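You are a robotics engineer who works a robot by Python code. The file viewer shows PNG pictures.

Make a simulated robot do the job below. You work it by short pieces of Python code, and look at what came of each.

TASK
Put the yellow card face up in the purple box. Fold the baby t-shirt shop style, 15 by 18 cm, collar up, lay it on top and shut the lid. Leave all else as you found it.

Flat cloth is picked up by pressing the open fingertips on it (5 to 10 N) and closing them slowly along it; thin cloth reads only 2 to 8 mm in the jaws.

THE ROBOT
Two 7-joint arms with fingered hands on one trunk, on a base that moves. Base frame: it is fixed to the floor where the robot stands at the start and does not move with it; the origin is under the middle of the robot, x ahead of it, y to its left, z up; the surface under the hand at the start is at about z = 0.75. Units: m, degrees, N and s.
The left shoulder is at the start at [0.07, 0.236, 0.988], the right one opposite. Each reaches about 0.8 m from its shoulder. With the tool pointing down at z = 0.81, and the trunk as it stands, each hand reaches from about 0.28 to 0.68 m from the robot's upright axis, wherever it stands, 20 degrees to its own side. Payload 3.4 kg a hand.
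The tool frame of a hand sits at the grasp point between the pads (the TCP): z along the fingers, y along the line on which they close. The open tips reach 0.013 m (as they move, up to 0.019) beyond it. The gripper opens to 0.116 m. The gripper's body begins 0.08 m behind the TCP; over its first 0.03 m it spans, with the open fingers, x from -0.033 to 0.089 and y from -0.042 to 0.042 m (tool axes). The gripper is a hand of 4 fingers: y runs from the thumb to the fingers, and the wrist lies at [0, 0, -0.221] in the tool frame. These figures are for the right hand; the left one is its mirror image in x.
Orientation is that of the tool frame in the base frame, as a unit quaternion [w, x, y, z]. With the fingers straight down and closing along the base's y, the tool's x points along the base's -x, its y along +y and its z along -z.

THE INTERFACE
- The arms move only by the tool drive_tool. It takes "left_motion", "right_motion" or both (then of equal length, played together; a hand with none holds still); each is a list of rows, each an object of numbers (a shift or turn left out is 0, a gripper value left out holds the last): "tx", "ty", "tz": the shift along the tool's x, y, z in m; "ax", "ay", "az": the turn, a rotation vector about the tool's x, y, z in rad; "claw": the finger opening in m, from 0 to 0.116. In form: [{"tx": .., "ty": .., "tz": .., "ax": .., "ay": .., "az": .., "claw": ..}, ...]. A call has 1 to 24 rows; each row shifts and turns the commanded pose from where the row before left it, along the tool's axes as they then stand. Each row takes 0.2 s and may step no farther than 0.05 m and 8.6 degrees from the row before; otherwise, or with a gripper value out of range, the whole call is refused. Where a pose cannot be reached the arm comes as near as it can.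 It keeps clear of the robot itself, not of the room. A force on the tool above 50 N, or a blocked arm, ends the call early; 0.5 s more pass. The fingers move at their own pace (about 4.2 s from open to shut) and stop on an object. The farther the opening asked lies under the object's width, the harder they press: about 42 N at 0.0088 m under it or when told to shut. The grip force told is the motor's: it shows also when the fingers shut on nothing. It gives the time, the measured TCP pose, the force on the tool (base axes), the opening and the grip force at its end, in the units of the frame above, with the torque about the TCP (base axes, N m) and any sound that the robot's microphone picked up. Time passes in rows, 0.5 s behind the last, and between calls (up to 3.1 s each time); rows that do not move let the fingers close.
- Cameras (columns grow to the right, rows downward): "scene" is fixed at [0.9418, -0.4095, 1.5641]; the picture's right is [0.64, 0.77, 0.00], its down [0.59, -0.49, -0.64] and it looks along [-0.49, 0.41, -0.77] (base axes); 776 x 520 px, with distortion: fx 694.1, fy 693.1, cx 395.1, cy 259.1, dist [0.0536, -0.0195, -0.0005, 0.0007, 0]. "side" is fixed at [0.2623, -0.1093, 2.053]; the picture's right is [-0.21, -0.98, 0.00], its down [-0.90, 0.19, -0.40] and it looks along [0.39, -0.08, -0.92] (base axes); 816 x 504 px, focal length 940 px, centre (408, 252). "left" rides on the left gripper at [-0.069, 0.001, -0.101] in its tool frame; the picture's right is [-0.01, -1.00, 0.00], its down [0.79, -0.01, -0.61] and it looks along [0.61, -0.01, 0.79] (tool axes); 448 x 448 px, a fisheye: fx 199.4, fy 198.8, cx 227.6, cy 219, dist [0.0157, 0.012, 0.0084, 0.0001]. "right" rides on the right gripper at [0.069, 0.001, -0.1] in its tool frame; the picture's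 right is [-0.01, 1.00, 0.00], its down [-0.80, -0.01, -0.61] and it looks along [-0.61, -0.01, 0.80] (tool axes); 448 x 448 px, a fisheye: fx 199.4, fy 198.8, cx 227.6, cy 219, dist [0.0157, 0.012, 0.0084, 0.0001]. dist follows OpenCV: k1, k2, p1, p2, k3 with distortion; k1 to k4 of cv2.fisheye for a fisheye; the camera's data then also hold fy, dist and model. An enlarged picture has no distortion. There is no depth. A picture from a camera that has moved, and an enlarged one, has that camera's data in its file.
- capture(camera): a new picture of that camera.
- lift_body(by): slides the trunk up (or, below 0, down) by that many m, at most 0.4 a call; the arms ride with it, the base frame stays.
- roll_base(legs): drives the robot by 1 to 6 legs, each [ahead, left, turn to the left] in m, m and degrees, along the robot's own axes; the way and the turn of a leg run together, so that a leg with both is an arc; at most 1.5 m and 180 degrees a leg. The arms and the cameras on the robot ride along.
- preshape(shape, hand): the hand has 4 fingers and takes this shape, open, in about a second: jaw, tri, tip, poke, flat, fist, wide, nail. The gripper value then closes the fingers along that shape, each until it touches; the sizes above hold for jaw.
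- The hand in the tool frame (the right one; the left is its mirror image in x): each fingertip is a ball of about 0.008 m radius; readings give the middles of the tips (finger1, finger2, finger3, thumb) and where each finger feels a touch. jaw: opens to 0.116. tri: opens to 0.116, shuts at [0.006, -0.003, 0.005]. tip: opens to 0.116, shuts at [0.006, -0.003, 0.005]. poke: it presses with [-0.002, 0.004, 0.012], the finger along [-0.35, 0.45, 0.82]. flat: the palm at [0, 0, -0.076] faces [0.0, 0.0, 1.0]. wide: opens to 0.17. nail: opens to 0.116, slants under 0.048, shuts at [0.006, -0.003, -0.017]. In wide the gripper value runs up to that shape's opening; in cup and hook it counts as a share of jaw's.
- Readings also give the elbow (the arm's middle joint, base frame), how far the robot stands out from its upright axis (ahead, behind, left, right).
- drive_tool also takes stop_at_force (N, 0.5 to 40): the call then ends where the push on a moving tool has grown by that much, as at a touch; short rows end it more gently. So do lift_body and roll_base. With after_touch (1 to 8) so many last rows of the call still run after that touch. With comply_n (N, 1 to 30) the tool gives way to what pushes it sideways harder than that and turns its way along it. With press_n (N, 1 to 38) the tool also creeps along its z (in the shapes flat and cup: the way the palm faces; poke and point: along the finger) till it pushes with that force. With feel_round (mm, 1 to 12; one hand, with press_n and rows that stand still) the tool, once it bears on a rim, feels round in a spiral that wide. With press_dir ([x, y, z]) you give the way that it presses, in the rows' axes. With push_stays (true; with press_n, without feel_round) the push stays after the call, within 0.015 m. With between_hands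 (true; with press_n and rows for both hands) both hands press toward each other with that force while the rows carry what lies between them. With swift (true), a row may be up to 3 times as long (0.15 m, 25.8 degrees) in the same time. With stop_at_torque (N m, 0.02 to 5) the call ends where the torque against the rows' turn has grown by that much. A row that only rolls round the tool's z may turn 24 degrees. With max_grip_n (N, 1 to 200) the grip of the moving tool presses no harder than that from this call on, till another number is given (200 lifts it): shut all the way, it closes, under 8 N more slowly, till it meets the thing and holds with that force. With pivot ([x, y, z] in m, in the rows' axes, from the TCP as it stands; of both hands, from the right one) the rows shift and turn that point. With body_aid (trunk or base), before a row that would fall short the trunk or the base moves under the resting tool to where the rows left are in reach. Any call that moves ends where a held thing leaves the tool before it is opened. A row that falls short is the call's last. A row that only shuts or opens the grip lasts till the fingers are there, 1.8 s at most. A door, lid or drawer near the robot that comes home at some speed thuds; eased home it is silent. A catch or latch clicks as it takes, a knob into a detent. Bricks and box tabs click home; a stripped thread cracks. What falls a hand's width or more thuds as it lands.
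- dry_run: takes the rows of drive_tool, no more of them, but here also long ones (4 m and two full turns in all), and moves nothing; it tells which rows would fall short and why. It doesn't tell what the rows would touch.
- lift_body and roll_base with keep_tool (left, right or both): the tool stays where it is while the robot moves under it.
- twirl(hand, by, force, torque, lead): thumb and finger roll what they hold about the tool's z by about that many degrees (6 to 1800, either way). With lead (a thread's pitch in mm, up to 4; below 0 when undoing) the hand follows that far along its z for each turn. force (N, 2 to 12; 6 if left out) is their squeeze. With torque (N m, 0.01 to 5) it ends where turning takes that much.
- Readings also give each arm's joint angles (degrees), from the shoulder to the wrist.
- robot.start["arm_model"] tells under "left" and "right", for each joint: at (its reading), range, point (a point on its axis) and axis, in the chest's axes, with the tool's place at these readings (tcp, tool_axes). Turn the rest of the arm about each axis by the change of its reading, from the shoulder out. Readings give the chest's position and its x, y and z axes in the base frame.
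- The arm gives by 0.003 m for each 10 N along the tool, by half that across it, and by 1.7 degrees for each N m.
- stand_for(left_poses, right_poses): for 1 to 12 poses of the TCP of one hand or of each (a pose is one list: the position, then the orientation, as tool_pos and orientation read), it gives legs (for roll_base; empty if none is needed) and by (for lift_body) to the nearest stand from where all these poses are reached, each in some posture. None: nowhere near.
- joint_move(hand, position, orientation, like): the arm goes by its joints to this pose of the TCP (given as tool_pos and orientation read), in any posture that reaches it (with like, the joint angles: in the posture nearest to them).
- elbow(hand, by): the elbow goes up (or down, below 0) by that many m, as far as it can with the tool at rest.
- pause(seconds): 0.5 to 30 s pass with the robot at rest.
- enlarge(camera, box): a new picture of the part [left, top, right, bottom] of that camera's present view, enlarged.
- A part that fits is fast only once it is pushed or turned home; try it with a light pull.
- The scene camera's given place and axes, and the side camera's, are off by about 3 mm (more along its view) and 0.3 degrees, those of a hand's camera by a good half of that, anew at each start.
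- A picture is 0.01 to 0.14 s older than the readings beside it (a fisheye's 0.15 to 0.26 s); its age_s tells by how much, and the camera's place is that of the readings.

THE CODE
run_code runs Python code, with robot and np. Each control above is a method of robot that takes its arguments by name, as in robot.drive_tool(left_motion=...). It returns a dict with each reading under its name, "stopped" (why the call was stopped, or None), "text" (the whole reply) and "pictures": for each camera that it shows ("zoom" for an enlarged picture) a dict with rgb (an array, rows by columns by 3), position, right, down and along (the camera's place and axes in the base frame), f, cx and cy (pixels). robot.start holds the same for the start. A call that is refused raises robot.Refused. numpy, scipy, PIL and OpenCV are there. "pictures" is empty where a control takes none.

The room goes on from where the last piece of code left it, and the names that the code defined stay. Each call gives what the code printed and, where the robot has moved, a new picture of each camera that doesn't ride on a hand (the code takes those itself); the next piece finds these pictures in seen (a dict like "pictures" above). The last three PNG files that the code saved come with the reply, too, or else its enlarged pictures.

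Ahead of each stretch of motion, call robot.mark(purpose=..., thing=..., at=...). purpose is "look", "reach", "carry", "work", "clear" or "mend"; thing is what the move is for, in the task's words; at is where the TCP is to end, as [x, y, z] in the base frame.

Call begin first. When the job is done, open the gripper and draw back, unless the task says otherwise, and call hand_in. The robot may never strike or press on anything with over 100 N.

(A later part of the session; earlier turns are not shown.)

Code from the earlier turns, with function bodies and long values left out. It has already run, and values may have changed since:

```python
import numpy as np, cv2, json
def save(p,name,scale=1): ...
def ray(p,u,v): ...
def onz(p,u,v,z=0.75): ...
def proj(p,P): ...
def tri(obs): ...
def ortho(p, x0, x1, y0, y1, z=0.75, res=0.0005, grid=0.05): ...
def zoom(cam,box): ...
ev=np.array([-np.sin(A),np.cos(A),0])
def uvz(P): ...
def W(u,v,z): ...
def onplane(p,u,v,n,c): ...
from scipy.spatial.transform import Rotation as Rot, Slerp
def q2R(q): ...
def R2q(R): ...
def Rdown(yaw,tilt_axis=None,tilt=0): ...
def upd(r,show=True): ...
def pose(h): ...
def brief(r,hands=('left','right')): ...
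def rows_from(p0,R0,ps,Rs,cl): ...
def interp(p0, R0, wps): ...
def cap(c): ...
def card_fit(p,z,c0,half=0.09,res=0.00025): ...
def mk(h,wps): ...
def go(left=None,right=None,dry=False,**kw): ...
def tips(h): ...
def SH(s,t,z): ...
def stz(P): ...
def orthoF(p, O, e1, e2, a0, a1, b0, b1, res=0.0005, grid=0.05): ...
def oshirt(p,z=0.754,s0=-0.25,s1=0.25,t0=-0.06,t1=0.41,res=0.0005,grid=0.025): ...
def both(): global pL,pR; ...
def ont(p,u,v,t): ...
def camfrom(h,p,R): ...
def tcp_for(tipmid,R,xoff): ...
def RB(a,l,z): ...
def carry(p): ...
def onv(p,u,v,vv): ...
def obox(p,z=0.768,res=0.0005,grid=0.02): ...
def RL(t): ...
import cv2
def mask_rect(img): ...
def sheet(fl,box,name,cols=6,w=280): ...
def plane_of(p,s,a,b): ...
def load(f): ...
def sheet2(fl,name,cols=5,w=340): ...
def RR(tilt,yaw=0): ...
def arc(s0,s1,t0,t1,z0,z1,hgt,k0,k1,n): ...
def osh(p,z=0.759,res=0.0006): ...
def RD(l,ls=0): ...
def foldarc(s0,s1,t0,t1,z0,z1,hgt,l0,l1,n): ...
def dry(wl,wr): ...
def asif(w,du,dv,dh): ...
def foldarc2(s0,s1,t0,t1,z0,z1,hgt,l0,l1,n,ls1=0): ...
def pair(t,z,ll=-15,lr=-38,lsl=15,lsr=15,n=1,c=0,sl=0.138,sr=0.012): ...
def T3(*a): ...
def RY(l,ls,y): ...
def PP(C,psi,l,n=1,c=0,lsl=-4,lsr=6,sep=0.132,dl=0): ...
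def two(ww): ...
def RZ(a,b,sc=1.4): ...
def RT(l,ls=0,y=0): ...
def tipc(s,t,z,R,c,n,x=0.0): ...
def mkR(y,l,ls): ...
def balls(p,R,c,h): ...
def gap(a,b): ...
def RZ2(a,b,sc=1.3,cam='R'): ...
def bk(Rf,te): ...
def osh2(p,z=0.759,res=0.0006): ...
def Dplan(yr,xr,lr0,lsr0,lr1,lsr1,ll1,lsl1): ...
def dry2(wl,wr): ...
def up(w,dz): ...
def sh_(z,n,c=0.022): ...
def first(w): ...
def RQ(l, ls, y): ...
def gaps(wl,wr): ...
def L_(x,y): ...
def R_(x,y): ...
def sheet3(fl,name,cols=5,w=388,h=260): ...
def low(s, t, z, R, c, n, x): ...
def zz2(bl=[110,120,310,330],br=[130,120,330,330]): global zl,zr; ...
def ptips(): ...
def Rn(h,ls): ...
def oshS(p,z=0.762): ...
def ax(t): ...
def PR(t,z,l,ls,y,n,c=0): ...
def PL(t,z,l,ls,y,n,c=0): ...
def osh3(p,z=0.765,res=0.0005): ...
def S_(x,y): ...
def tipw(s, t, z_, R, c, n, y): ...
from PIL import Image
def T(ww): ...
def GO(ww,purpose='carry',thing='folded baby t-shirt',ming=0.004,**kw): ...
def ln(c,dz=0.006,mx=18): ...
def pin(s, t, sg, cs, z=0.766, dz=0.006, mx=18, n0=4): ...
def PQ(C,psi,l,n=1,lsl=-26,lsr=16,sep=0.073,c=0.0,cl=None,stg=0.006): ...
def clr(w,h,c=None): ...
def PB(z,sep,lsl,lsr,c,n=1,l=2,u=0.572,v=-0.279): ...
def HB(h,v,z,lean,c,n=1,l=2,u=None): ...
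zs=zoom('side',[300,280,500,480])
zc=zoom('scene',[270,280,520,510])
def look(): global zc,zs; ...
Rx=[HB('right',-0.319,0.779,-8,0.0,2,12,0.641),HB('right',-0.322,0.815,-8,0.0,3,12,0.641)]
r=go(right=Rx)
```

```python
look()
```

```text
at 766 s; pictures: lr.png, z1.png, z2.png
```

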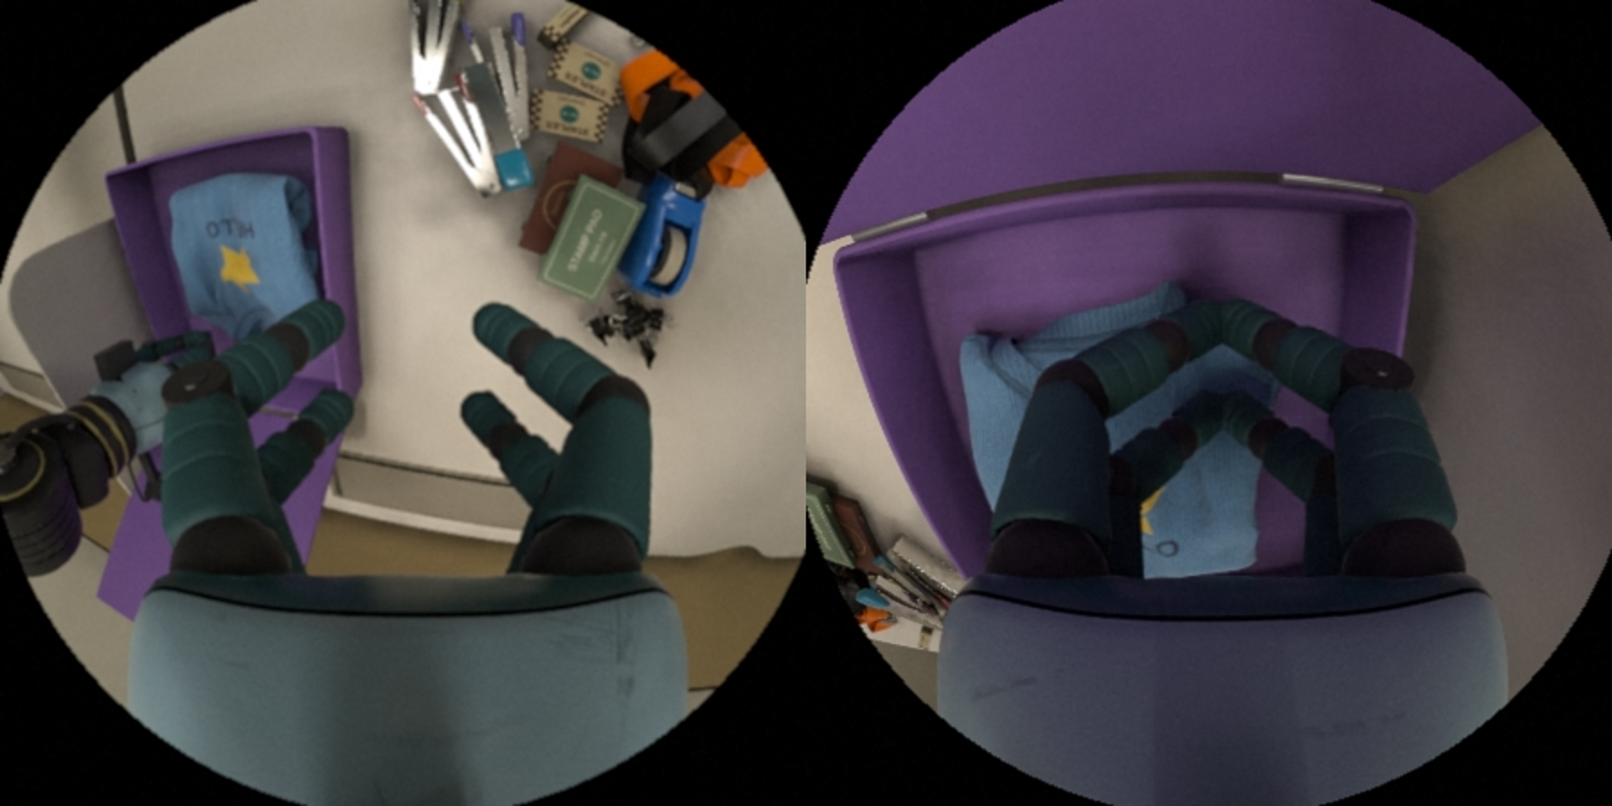

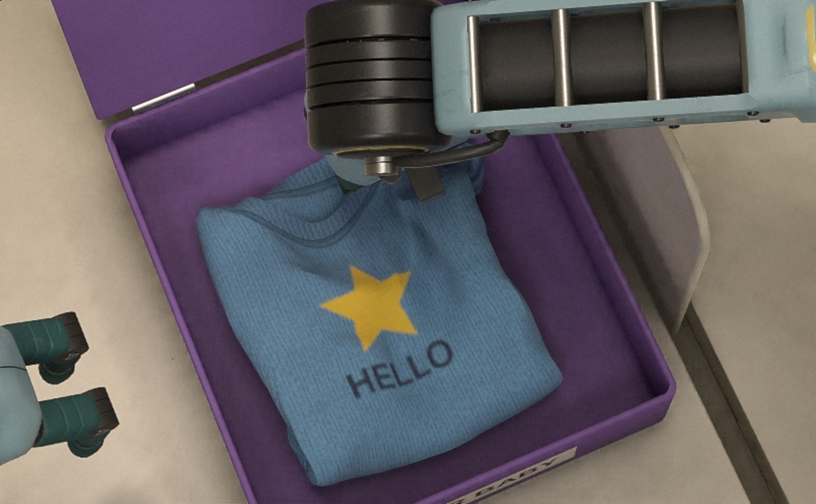

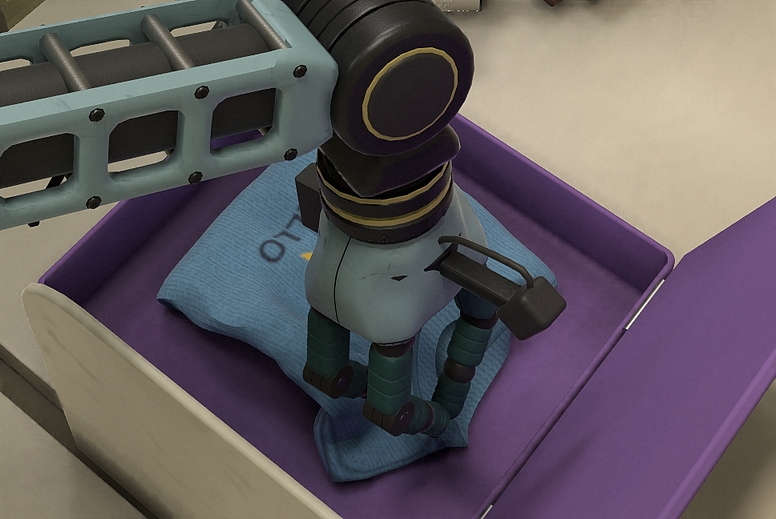

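```python
zc2=zoom('scene',[350,425,450,505]); zs2=zoom('side',[385,315,455,385]); zr2=zoom('right',[200,160,300,280])
Image.fromarray(zc2['rgb']).save('z1.png'); Image.fromarray(zs2['rgb']).save('z2.png'); save(zr2['rgb'],'z3.png',1.6)
```

```text
at 766 s; pictures: z1.png, z2.png, z3.png
```

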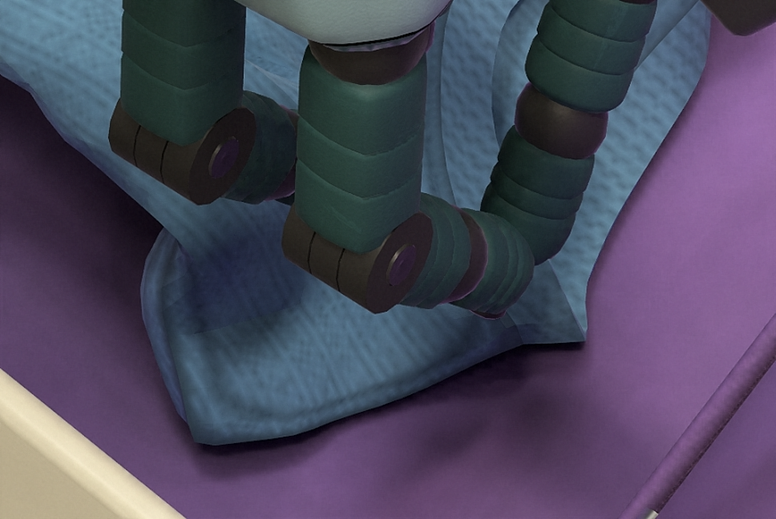

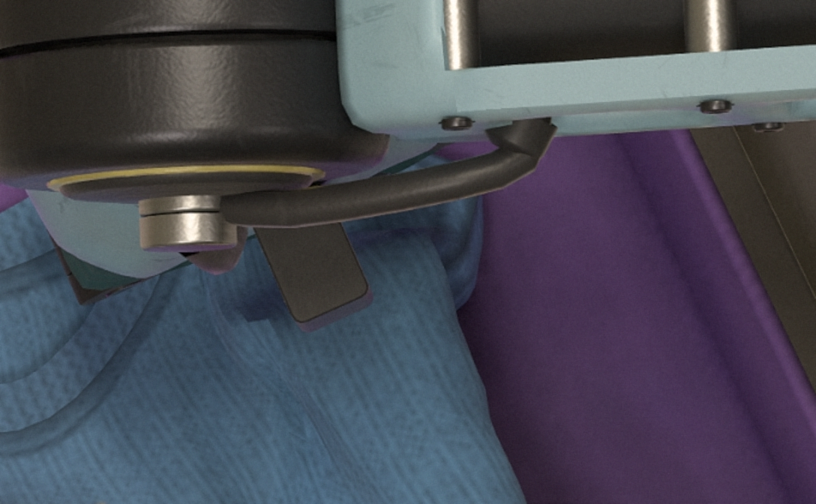

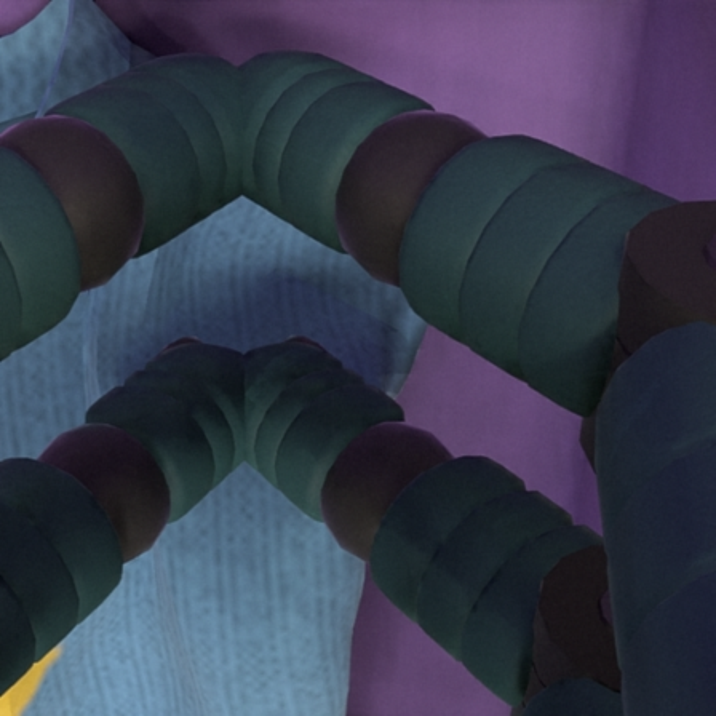

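```python
pr=cap('right')
print('wall top',[uvz(onz(pr,(x-806)/1.8,y/1.8,0.81)) for x,y in[(1410,230),(1406,300),(1402,340)]])
print('wall foot',[uvz(onz(pr,(x-806)/1.8,y/1.8,0.753)) for x,y in[(1343,225),(1341,280),(1339,310)]])
print('corner',[ (uvz(X),e) for X,e in [tri([(zs2,470,170),(zc2,197,440)]),tri([(zs2,478,280),(zc2,143,290)])]])
print('right cam edge',[uvz(onz(zr2,x/1.6,y/1.6,0.762)) for x,y in[(424,325),(400,395)]])
print('side edge',[uvz(onz(zs2,x,y,0.762)) for x,y in[(483,200),(480,260),(462,310)]])
print('scene edge',[uvz(onz(zc2,x,y,0.762)) for x,y in[(197,440),(160,370),(142,295),(160,232)]])
```

```text
wall top [array([ 0.6914, -0.3979,  0.81  ]), array([ 0.6633, -0.3991,  0.81  ]), array([ 0.6463, -0.3998,  0.81  ])]
wall foot [array([ 0.6929, -0.3972,  0.753 ]), array([ 0.663 , -0.3975,  0.753 ]), array([ 0.6463, -0.3976,  0.753 ])]
corner [(array([ 0.6219, -0.3604,  0.754 ]), [0.0001, 0.0001]), (array([ 0.5982, -0.3495,  0.7647]), [0.0016, 0.0016])]
right cam edge [array([ 0.6072, -0.3627,  0.762 ]), array([ 0.5938, -0.3592,  0.762 ])]
side edge [array([ 0.6128, -0.3589,  0.762 ]), array([ 0.6016, -0.3532,  0.762 ]), array([ 0.5936, -0.3457,  0.762 ])]
scene edge [array([ 0.624 , -0.3628,  0.762 ]), array([ 0.6105, -0.3571,  0.762 ]), array([ 0.5988, -0.3483,  0.762 ]), array([ 0.5936, -0.337 ,  0.762 ])]
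at 766 s; pictures: none, as the robot has not moved
```

```python
def HO(vo,zo,lean,c,n=1,u=0.631,l=2):
    R=HB('right',0,0,lean,c,1,l,0.5)[1]
    return (W(u,vo,zo)-R@np.array([0,0.008+c/2,0.005]),R,c,n)
Rw=[HB('right',-0.312,0.832,0,0.116,8,7,0.636),HO(-0.372,0.815,8,0.116,10),HO(-0.376,0.800,8,0.116,3)]
Rx=[HO(-0.3765,0.766,8,0.116,4)]
d=dry(None,Rw+Rx[:0]+[Rx[0][:3]+(2,)]); print(d); print(uvz(Rx[0][0]),clr(Rx[0],'right',0.066))
robot.mark(purpose='work',thing='baby t-shirt: tuck in the shoulder',at=[float(x) for x in Rx[-1][0]])
if d.strip()=='every row is in reach': r=go(right=Rw)
print(tips('right'))
```

```text
every row is in reach
[ 0.6294 -0.3119  0.7801] (-0.0, 0.031)
t 770.3 stopped None | clock: 770.3
  right p [0.6779, -0.1786, 0.8117] uvz [ 0.6287 -0.3102  0.8117] F [-0.1, 0.2, 0.5] w 0.1156 g 0.0 q [80.5, 27.4, -96.1, 81.5, -94.1, 70.2, -35.7] elb [ 0.4274 -0.5727  1.097 ]
   right joints allow a turn about the tool's z of: [210.0, -130.0]
[array([ 0.6498, -0.3744,  0.7982]), array([ 0.6116, -0.3743,  0.7965]), array([ 0.6094, -0.2442,  0.8155]), array([ 0.6468, -0.2438,  0.8179])]
at 770 s; pictures: scene, side
```

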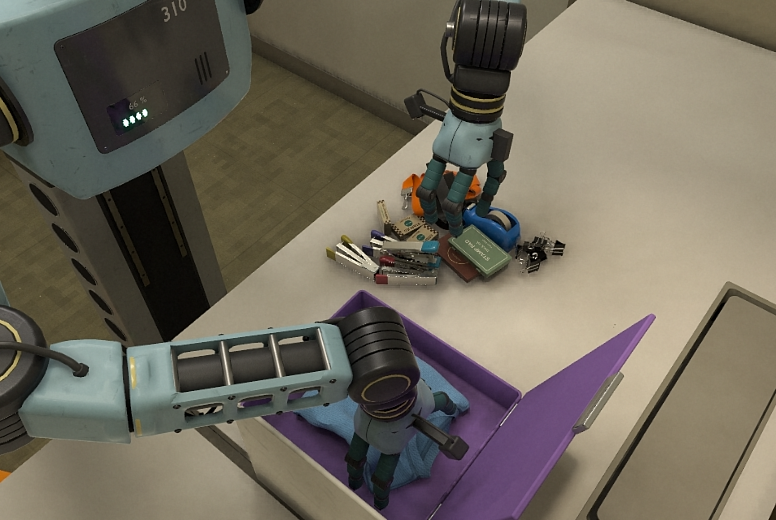

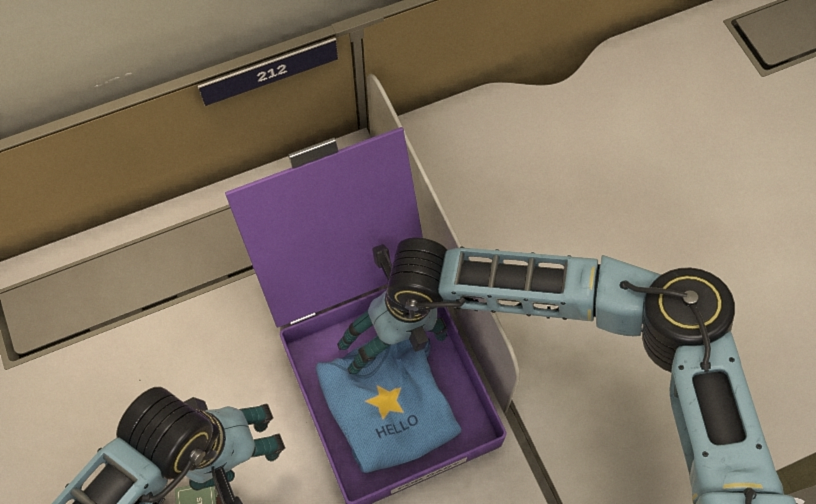

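```python
look()
```

```text
at 770 s; pictures: lr.png, z1.png, z2.png
```

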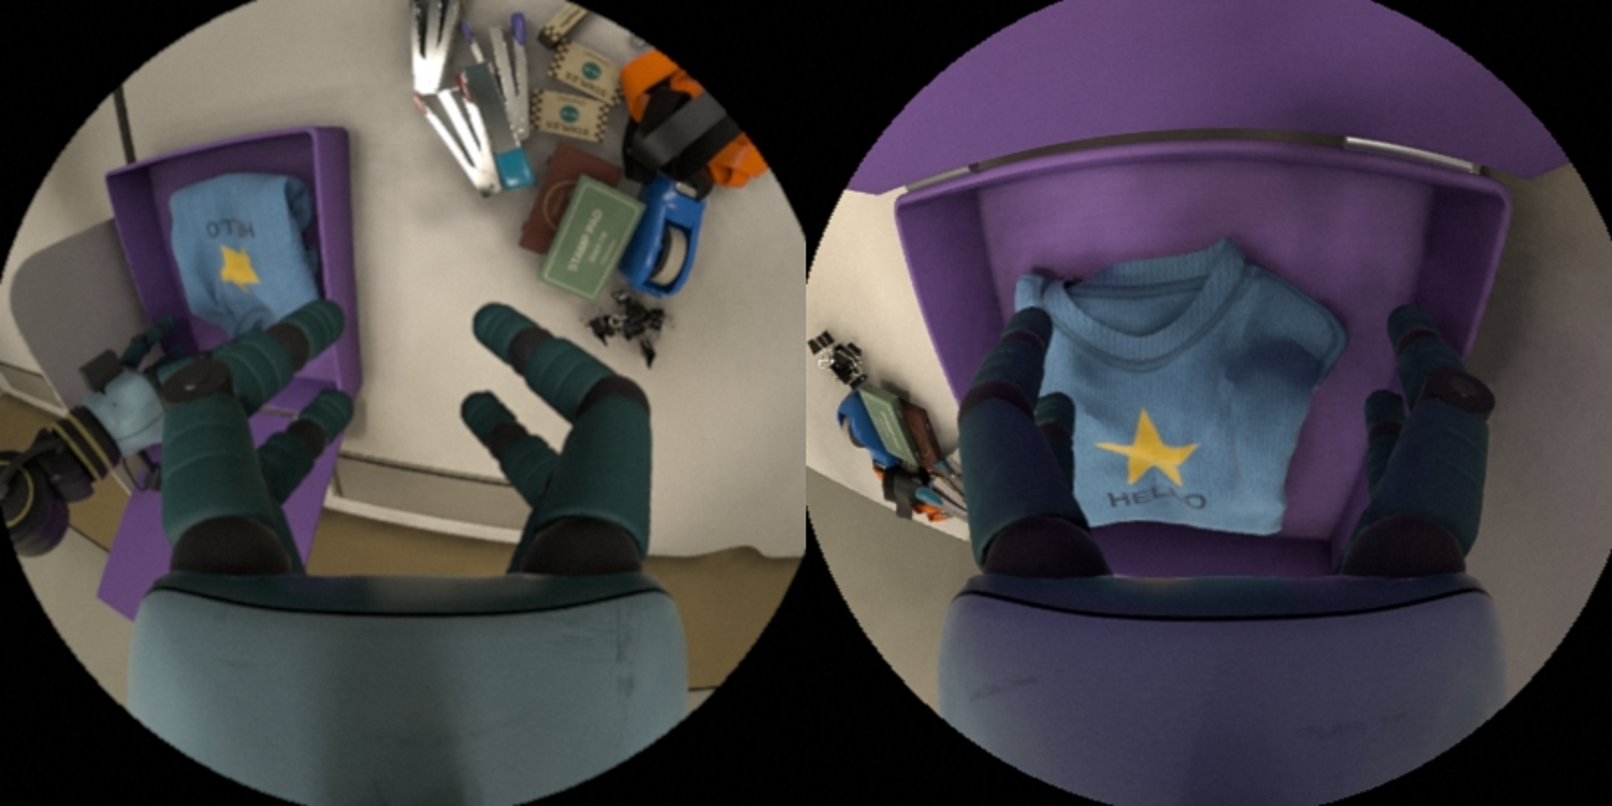

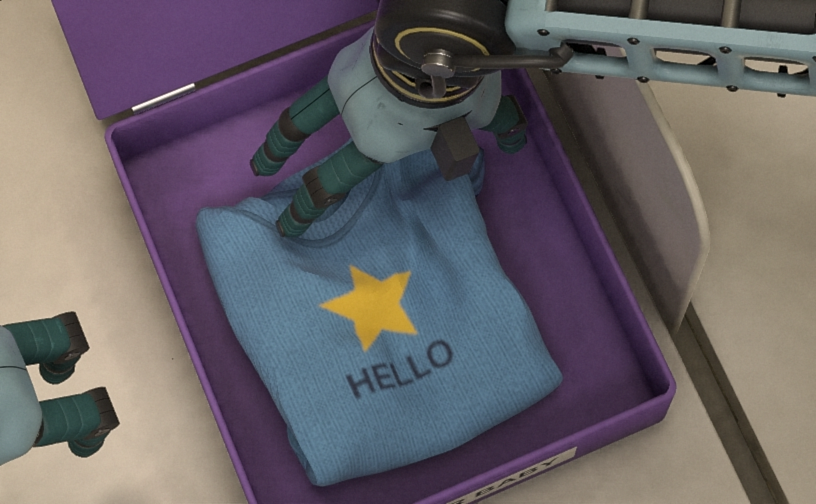

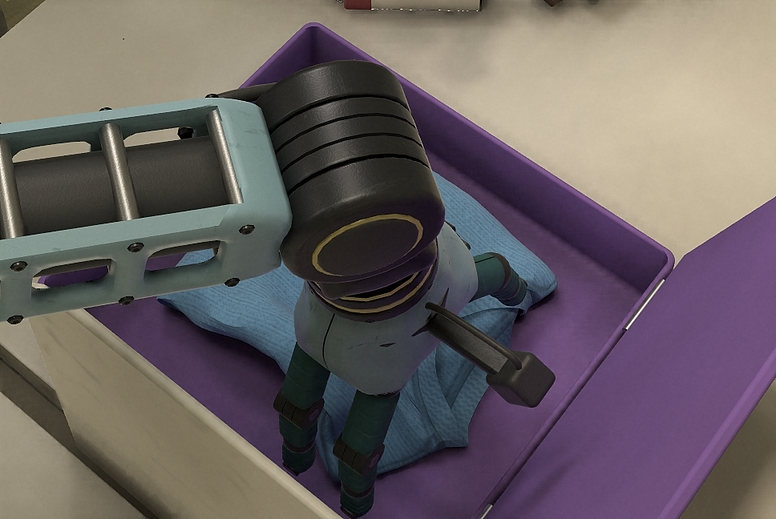

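```python
r=go(right=[HO(-0.3765,0.7675,8,0.116,4)],stop_at_force=4); print(tips('right'))
if r['stopped'] is None:
    Rx=[HO(-0.3765,0.7655,8,0.116,2)]+[HO(-0.3765+0.004*k,0.7655,8+0.25*k,0.116-0.004*k,1) for k in range(1,10)]
    r=go(right=Rx,press_n=3); print(tips('right'))
```

```text
t 772.2 stopped None | clock: 772.2
  right p [0.6782, -0.1792, 0.7795] uvz [ 0.6289 -0.3108  0.7795] F [-0.2, 0.9, 0.9] w 0.1156 g 0.0 q [77.3, 26.1, -97.4, 78.5, -95.8, 67.0, -36.8] elb [ 0.4266 -0.5664  1.082 ]
   right joints allow a turn about the tool's z of: [210.0, -130.0]
[array([ 0.6499, -0.3751,  0.766 ]), array([ 0.6118, -0.375 ,  0.7643]), array([ 0.6095, -0.2449,  0.7833]), array([ 0.647 , -0.2445,  0.7857])]
t 775.0 stopped None | clock: 775.0
  right p [0.6752, -0.1619, 0.7777] uvz [ 0.6294 -0.2933  0.7777] F [0.8, 0.1, 1.5] w 0.0821 g 0.1 q [76.4, 24.2, -96.5, 76.8, -95.1, 65.8, -37.1] elb [ 0.4292 -0.5588  1.077 ]
   right_touch: [-, [-0.0233, 0.0531, 0.0126], -, -]
   right joints allow a turn about the tool's z of: [210.0, -130.0]
[array([ 0.6491, -0.3389,  0.765 ]), array([ 0.6116, -0.3399,  0.7642]), array([ 0.6105, -0.245 ,  0.7805]), array([ 0.6476, -0.2449,  0.7819])]
at 775 s; pictures: scene, side
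```

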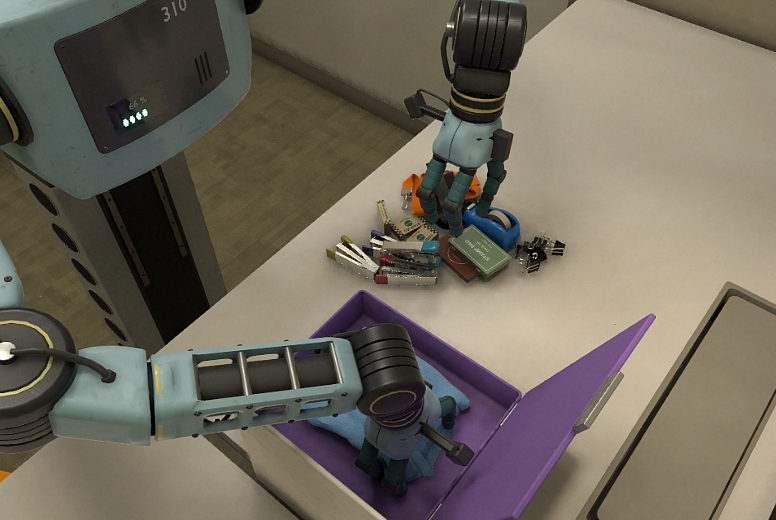

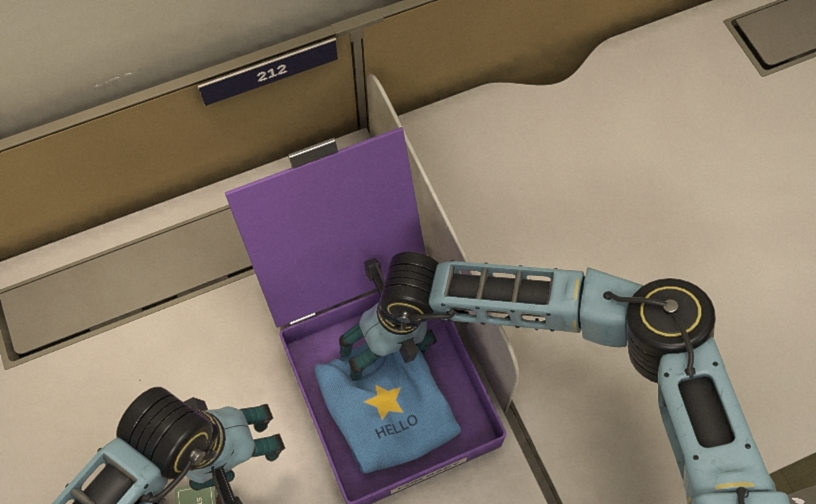

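```python
look()
```

```text
at 775 s; pictures: lr.png, z1.png, z2.png
```

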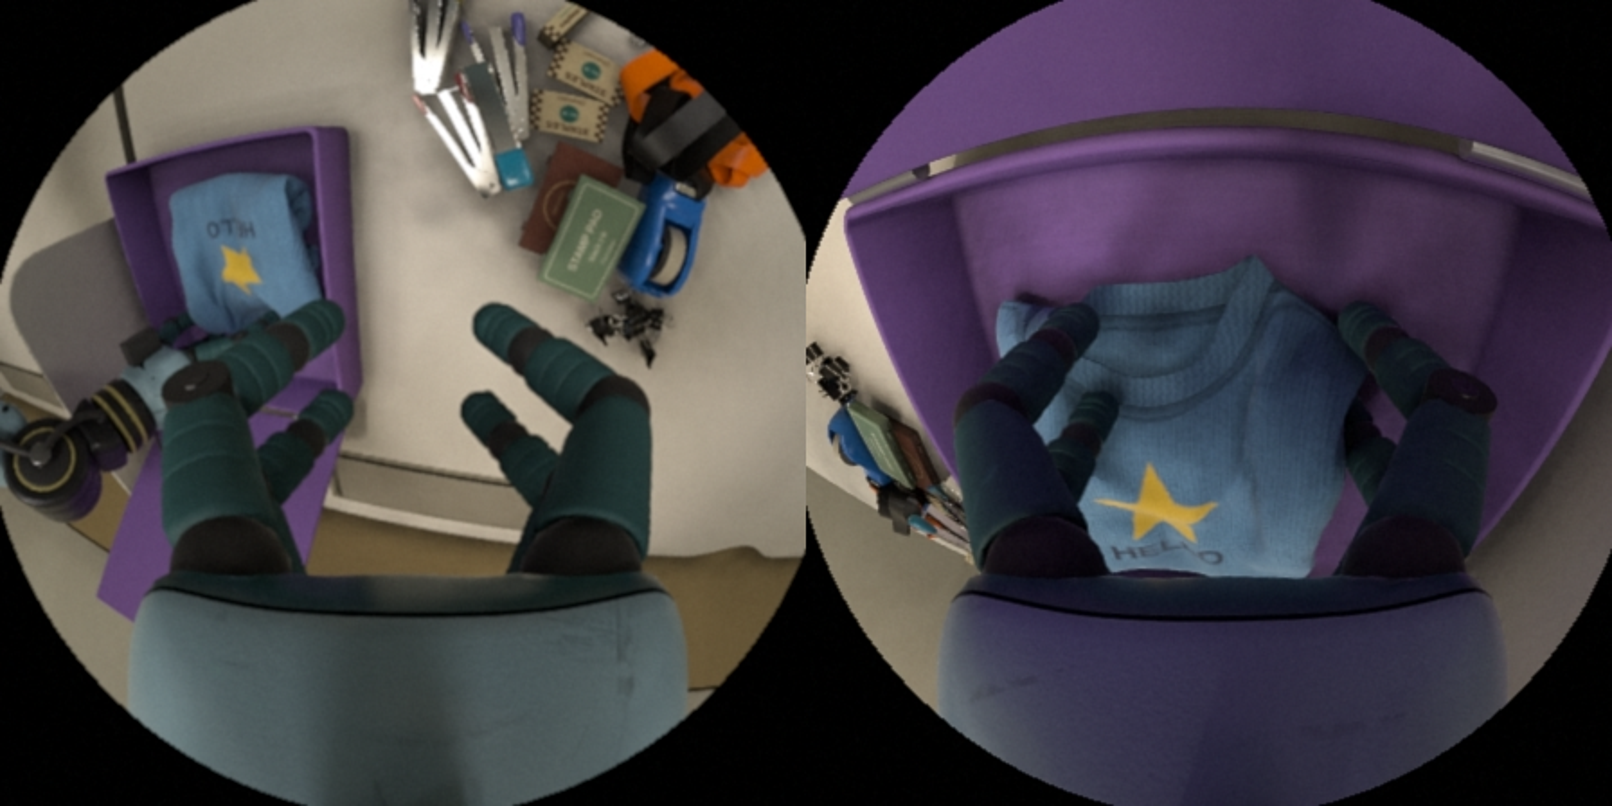

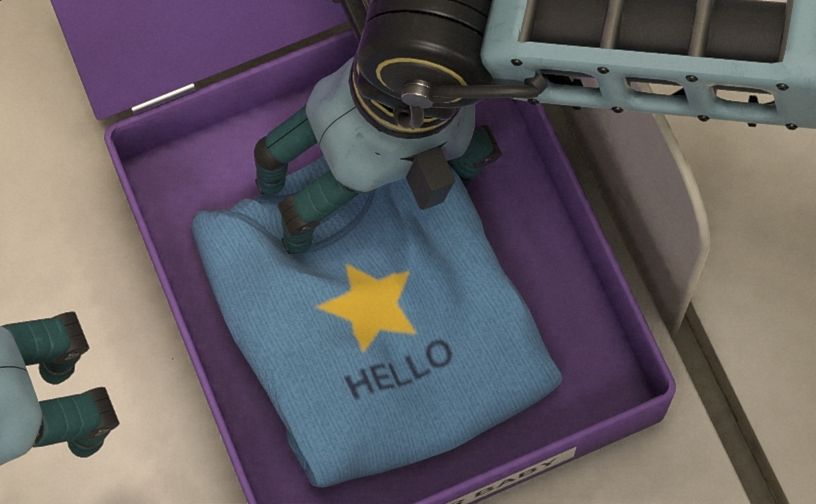

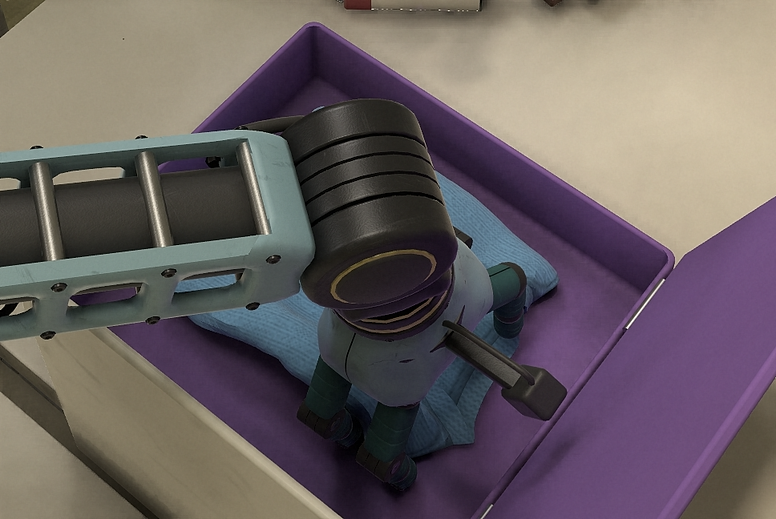

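```python
CMD={}
Rx=[HO(-0.345,0.768,10,0.085,1),HO(-0.352,0.772,10,0.090,1),HO(-0.359,0.778,10,0.095,1),HO(-0.364,0.795,10,0.098,2),HO(-0.364,0.835,8,0.098,3)]
robot.mark(purpose='clear',thing='baby t-shirt',at=[float(x) for x in Rx[-1][0]])
r=go(right=Rx); print(tips('right'))
```

```text
t 777.1 stopped None | clock: 777.1
  right p [0.6788, -0.177, 0.8482] uvz [ 0.6299 -0.3088  0.8482] F [0.6, 0.4, 0.8] w 0.0979 g 0.1 q [83.4, 27.9, -93.7, 82.8, -91.9, 74.6, -35.8] elb [ 0.429  -0.5751  1.111 ]
   right joints allow a turn about the tool's z of: [210.0, -130.0]
[array([ 0.6507, -0.3639,  0.8355]), array([ 0.6128, -0.3646,  0.8349]), array([ 0.6103, -0.2521,  0.852 ]), array([ 0.6475, -0.2511,  0.8519])]
at 777 s; pictures: scene, side
```

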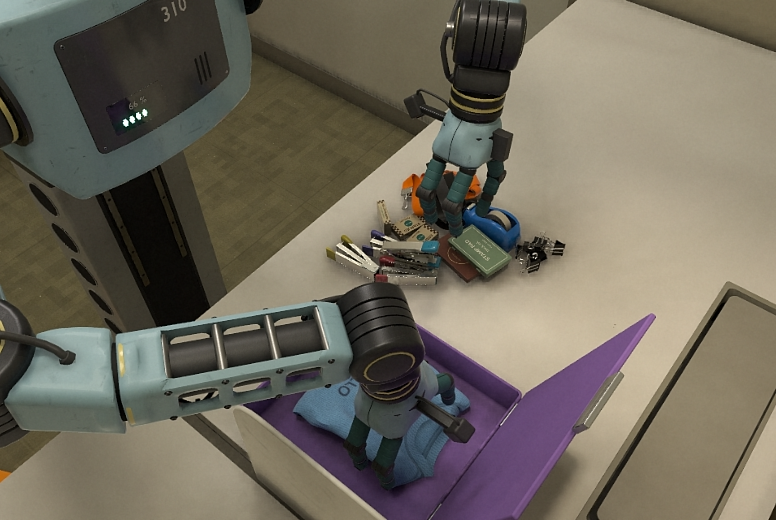

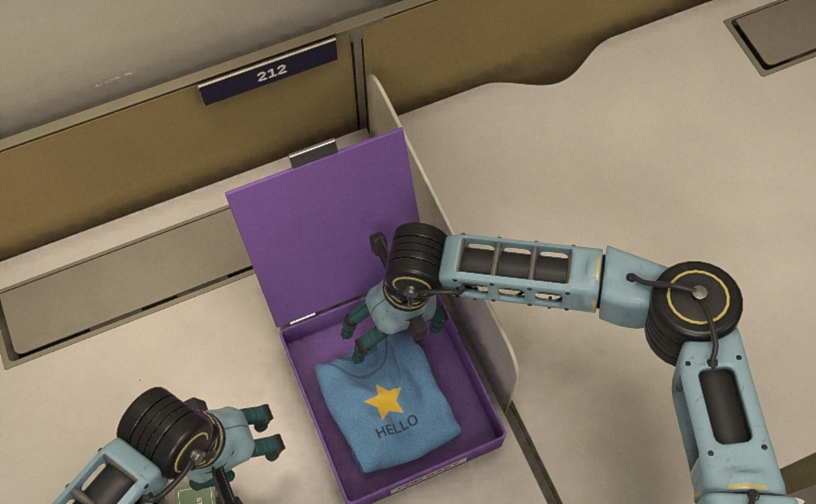

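```python
look()
```

```text
at 777 s; pictures: lr.png, z1.png, z2.png
```

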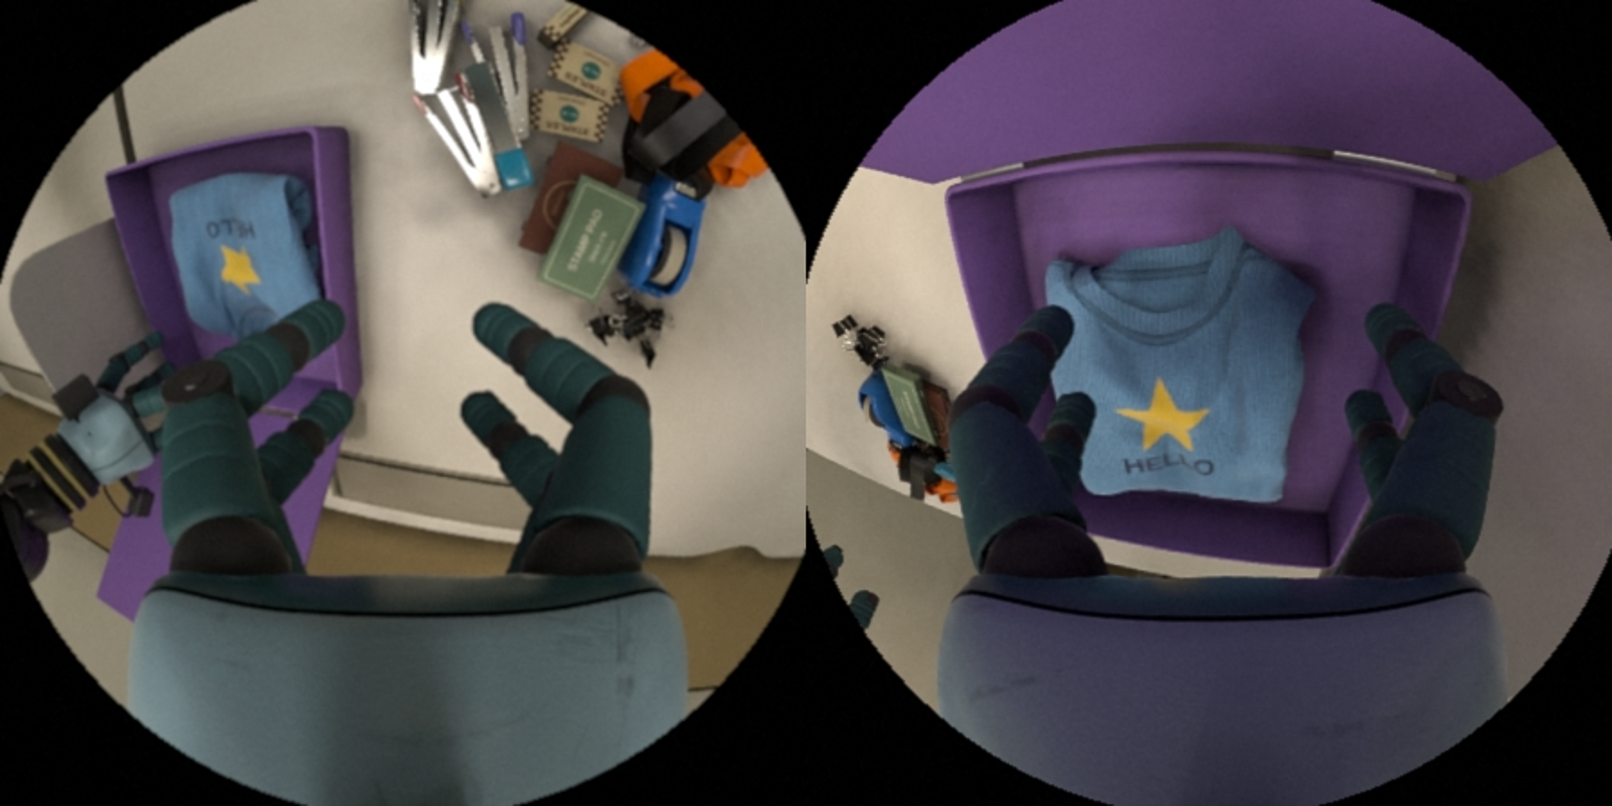

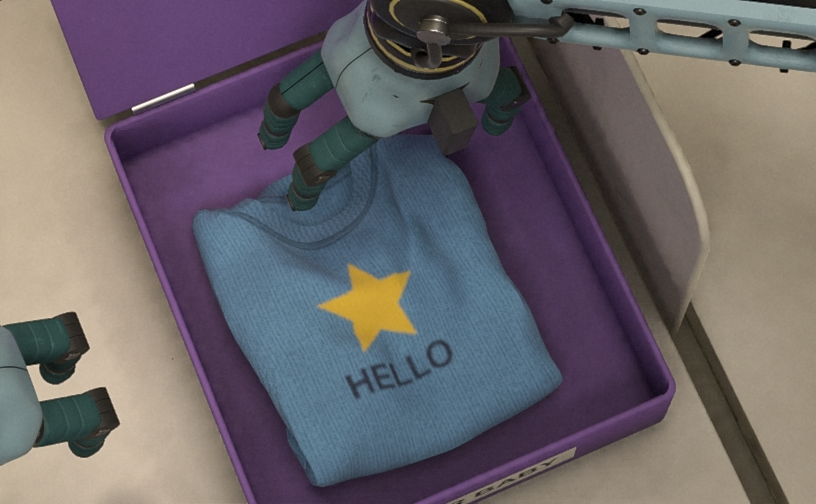

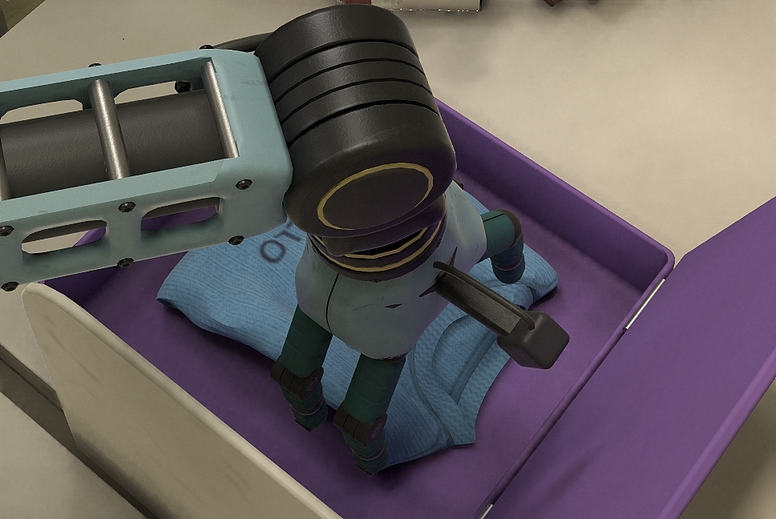

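```python
pr=cap('right')
a=obox(zs,0.775); b=obox(pr,0.765)
save(np.hstack([a,b]),'o.png',1.4)
print([uvz(onz(pr,(1315-806)/1.8,293/1.8,z_)) for z_ in(0.757,0.765,0.775)])
out=[]
for x,y,z_ in[(196,212,.766),(192,225,.772),(207,280,.785),(229,330,.79),(260,385,.79),(287,425,.775),(290,452,.765),(315,484,.785),(360,479,.785),(440,456,.78),(500,420,.775),(560,385,.771),(562,372,.771),(538,330,.775),(503,270,.79),(473,190,.785),(455,162,.78)]:
    out.append(uvz(onz(zs,x,y,z_))[:2])
tipR=uvz(onz(pr,(1230-806)/1.8,226/1.8,0.757))[:2]+np.array([-0.004,0.004]); shR=uvz(onz(pr,(1315-806)/1.8,293/1.8,0.765))[:2]+np.array([-0.004,0.004])
out=np.array(out+[tipR,shR]); print(out.round(3))
print(cv2.minAreaRect(out.astype(np.float32)*100),np.ptp(out,axis=0))
```

```text
[array([ 0.6316, -0.3512,  0.757 ]), array([ 0.6343, -0.35  ,  0.765 ]), array([ 0.6376, -0.3485,  0.775 ])]
[[ 0.648 -0.196]
 [ 0.639 -0.191]
 [ 0.603 -0.187]
 [ 0.571 -0.188]
 [ 0.536 -0.192]
 [ 0.514 -0.198]
 [ 0.502 -0.194]
 [ 0.477 -0.199]
 [ 0.47  -0.222]
 [ 0.465 -0.266]
 [ 0.47  -0.304]
 [ 0.476 -0.342]
 [ 0.482 -0.346]
 [ 0.507 -0.343]
 [ 0.542 -0.338]
 [ 0.592 -0.342]
 [ 0.612 -0.34 ]
 [ 0.661 -0.298]
 [ 0.63  -0.346]]
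((56.27777099609375, -26.767108917236328), (19.600719451904297, 15.959776878356934), 1.2349956035614014) [0.1967 0.1593]
at 777 s; pictures: o.png
```

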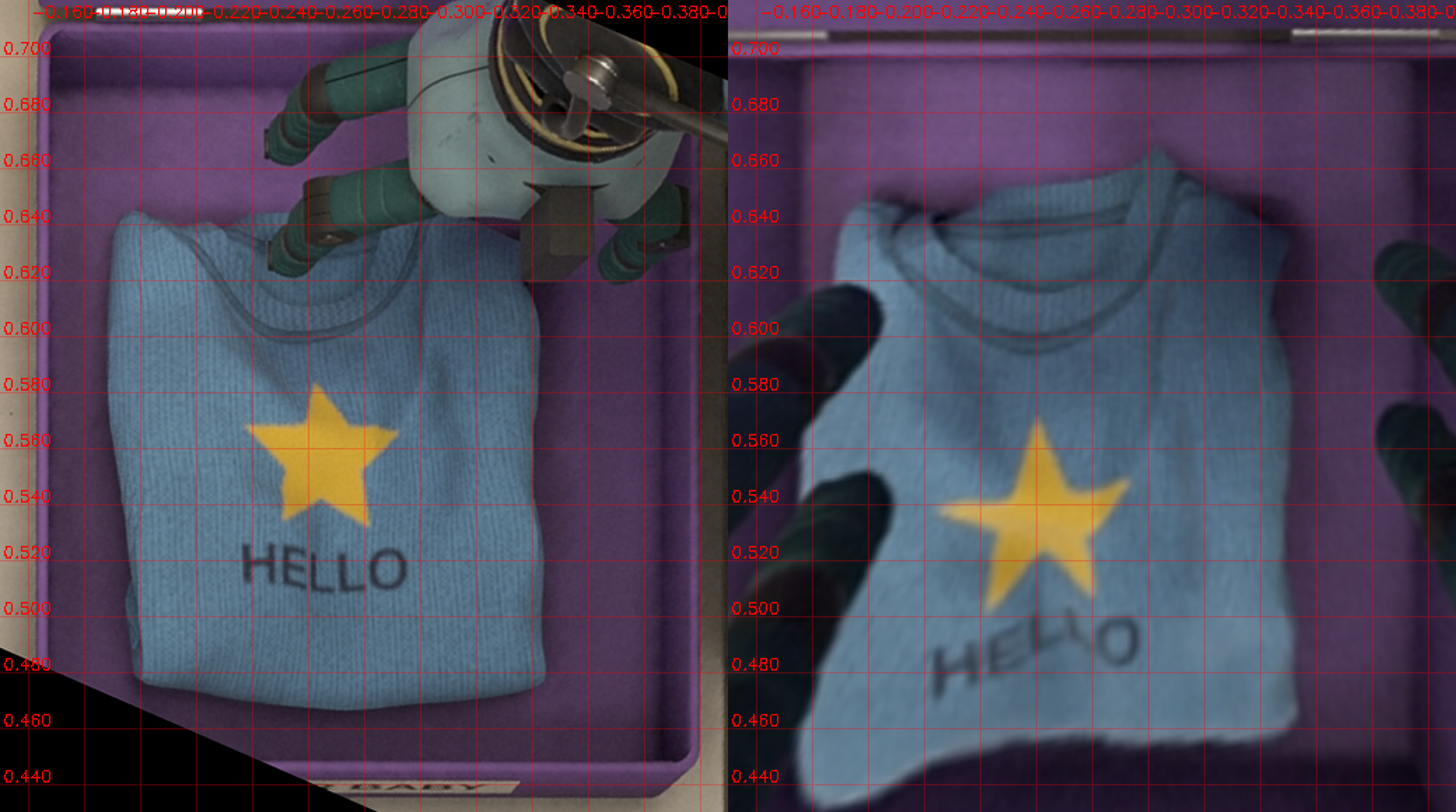

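```python
RL=Rdown(101.5,ev,-35)
print([uvz(RL[:,i]) for i in range(3)])
HU,HZ=0.702,0.812
def LID(th,c,n=1,ro=0.272,nn=0.0,v=-0.280,rm=None):
    t=np.radians(th); er=np.array([-np.cos(t),np.sin(t)]); en=np.array([np.sin(t),np.cos(t)])
    sep=0.016+c
    if rm is None: rm=min(0.262,ro-abs(sep/2*np.sin(t-np.radians(55))))
    q=np.array([HU,HZ])+rm*er+nn*en
    return (tcp_for(W(q[0],v,q[1]),RL,0),RL,c,n)
p0,R0=pose('right')
from scipy.spatial.transform import Slerp
sl=Slerp([0,1],Rot.from_matrix([R0,RL])); print(np.degrees(Rot.from_matrix(R0.T@RL).magnitude()))
app=[(W(0.635,-0.305,0.93),sl(0.2).as_matrix(),0.044,3),(W(0.66,-0.29,1.04),sl(0.65).as_matrix(),0.044,6),(W(0.735,-0.282,1.095),RL,0.044,5)]
ent=[LID(111,0.044,3,ro=0.312),LID(111,0.044,3,ro=0.268)]
arc=[LID(th,0.03,1) for th in np.arange(104,-1,-8)]
print(dry(None,app+ent)); 
print(dry(None,[app[-1][:3]+(1,),ent[-1][:3]+(1,)]+arc))
zt=zoom('side',[270,120,360,185]); zt2=zoom('scene',[550,350,660,450])
Image.fromarray(zt['rgb']).save('z1.png'); Image.fromarray(zt2['rgb']).save('z2.png')
```

```text
[array([-0., -1., -0.]), array([-0.8192,  0.    , -0.5736]), array([ 0.5736, -0.    , -0.8192])]
93.86865265076297
every row is in reach
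every row is in reach
at 777 s; pictures: scene, side, z1.png, z2.png
```

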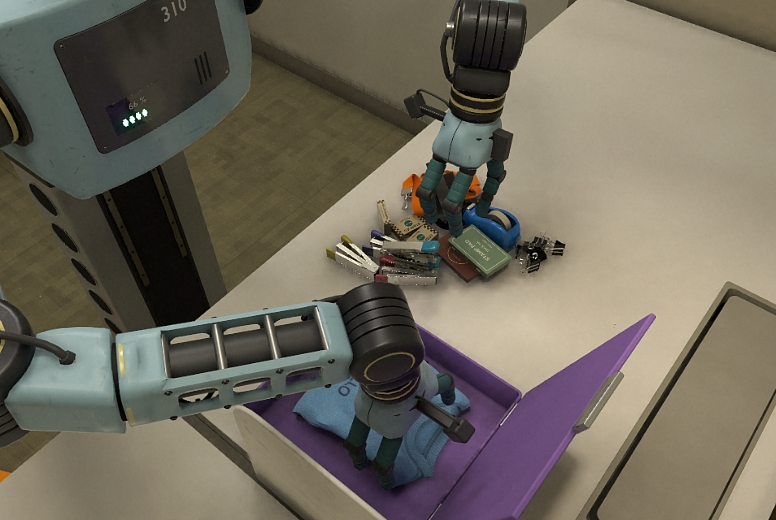

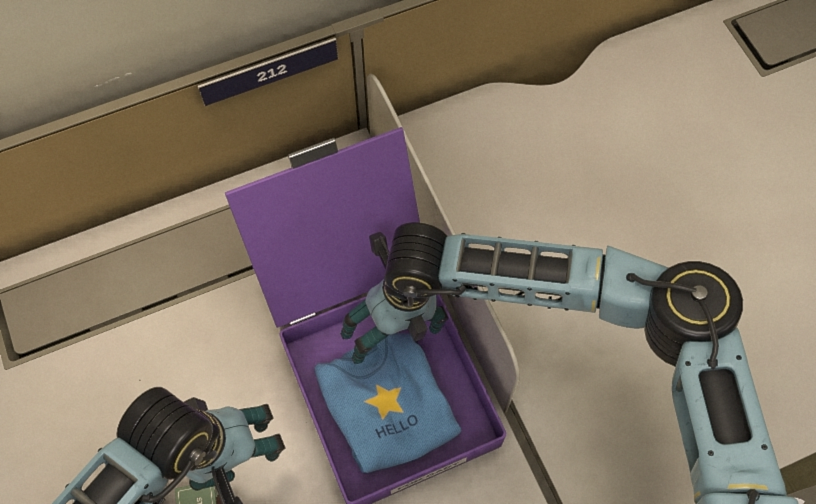

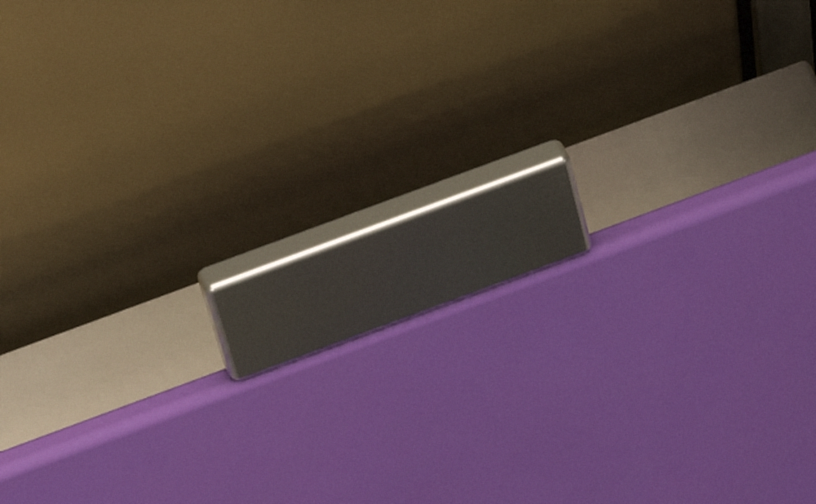

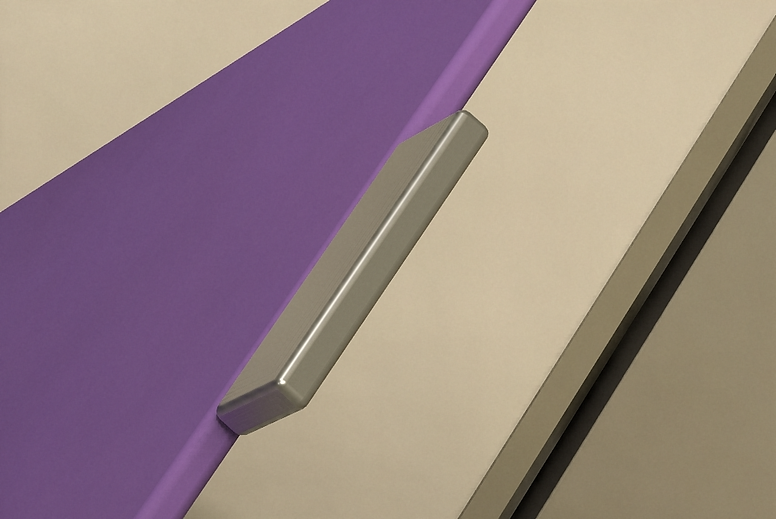

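```python
Lw=[HB('left',0.02,0.99,8,0.06,14,3,0.49)]
d=dry(Lw,app); print(d,min(gaps(Lw,app)))
robot.mark(purpose='reach',thing='lid of the purple box',at=[float(x) for x in ent[-1][0]])
if d.strip()=='every row is in reach': r=go(left=Lw,right=app)
print(tips('right'))
```

```text
every row is in reach 0.144
t 781.1 stopped None | clock: 781.1
  left p [0.4744, 0.1175, 0.995] uvz [0.4883 0.0206 0.995 ] F [0.1, 0.0, -0.8] w 0.059 g 0.1 q [111.9, 76.4, -99.2, 125.4, -76.2, 88.6, 139.4] elb [0.2513 0.2571 1.173 ]
  right p [0.7762, -0.1312, 1.0949] uvz [ 0.7345 -0.2833  1.0949] F [-0.6, 0.0, -0.6] w 0.0432 g 0.0 q [104.5, 18.4, -86.0, 76.7, -108.4, 83.1, 59.0] elb [ 0.4348 -0.5314  1.212 ]
   left joints allow a turn about the tool's z of: [310.0, -30.0]
   right joints allow a turn about the tool's z of: [130.0, -230.0]
[array([ 0.713 , -0.3023,  1.0735]), array([ 0.7126, -0.2655,  1.0741]), array([ 0.7624, -0.2626,  1.1072]), array([ 0.7623, -0.3025,  1.1079])]
at 781 s; pictures: scene, side
```

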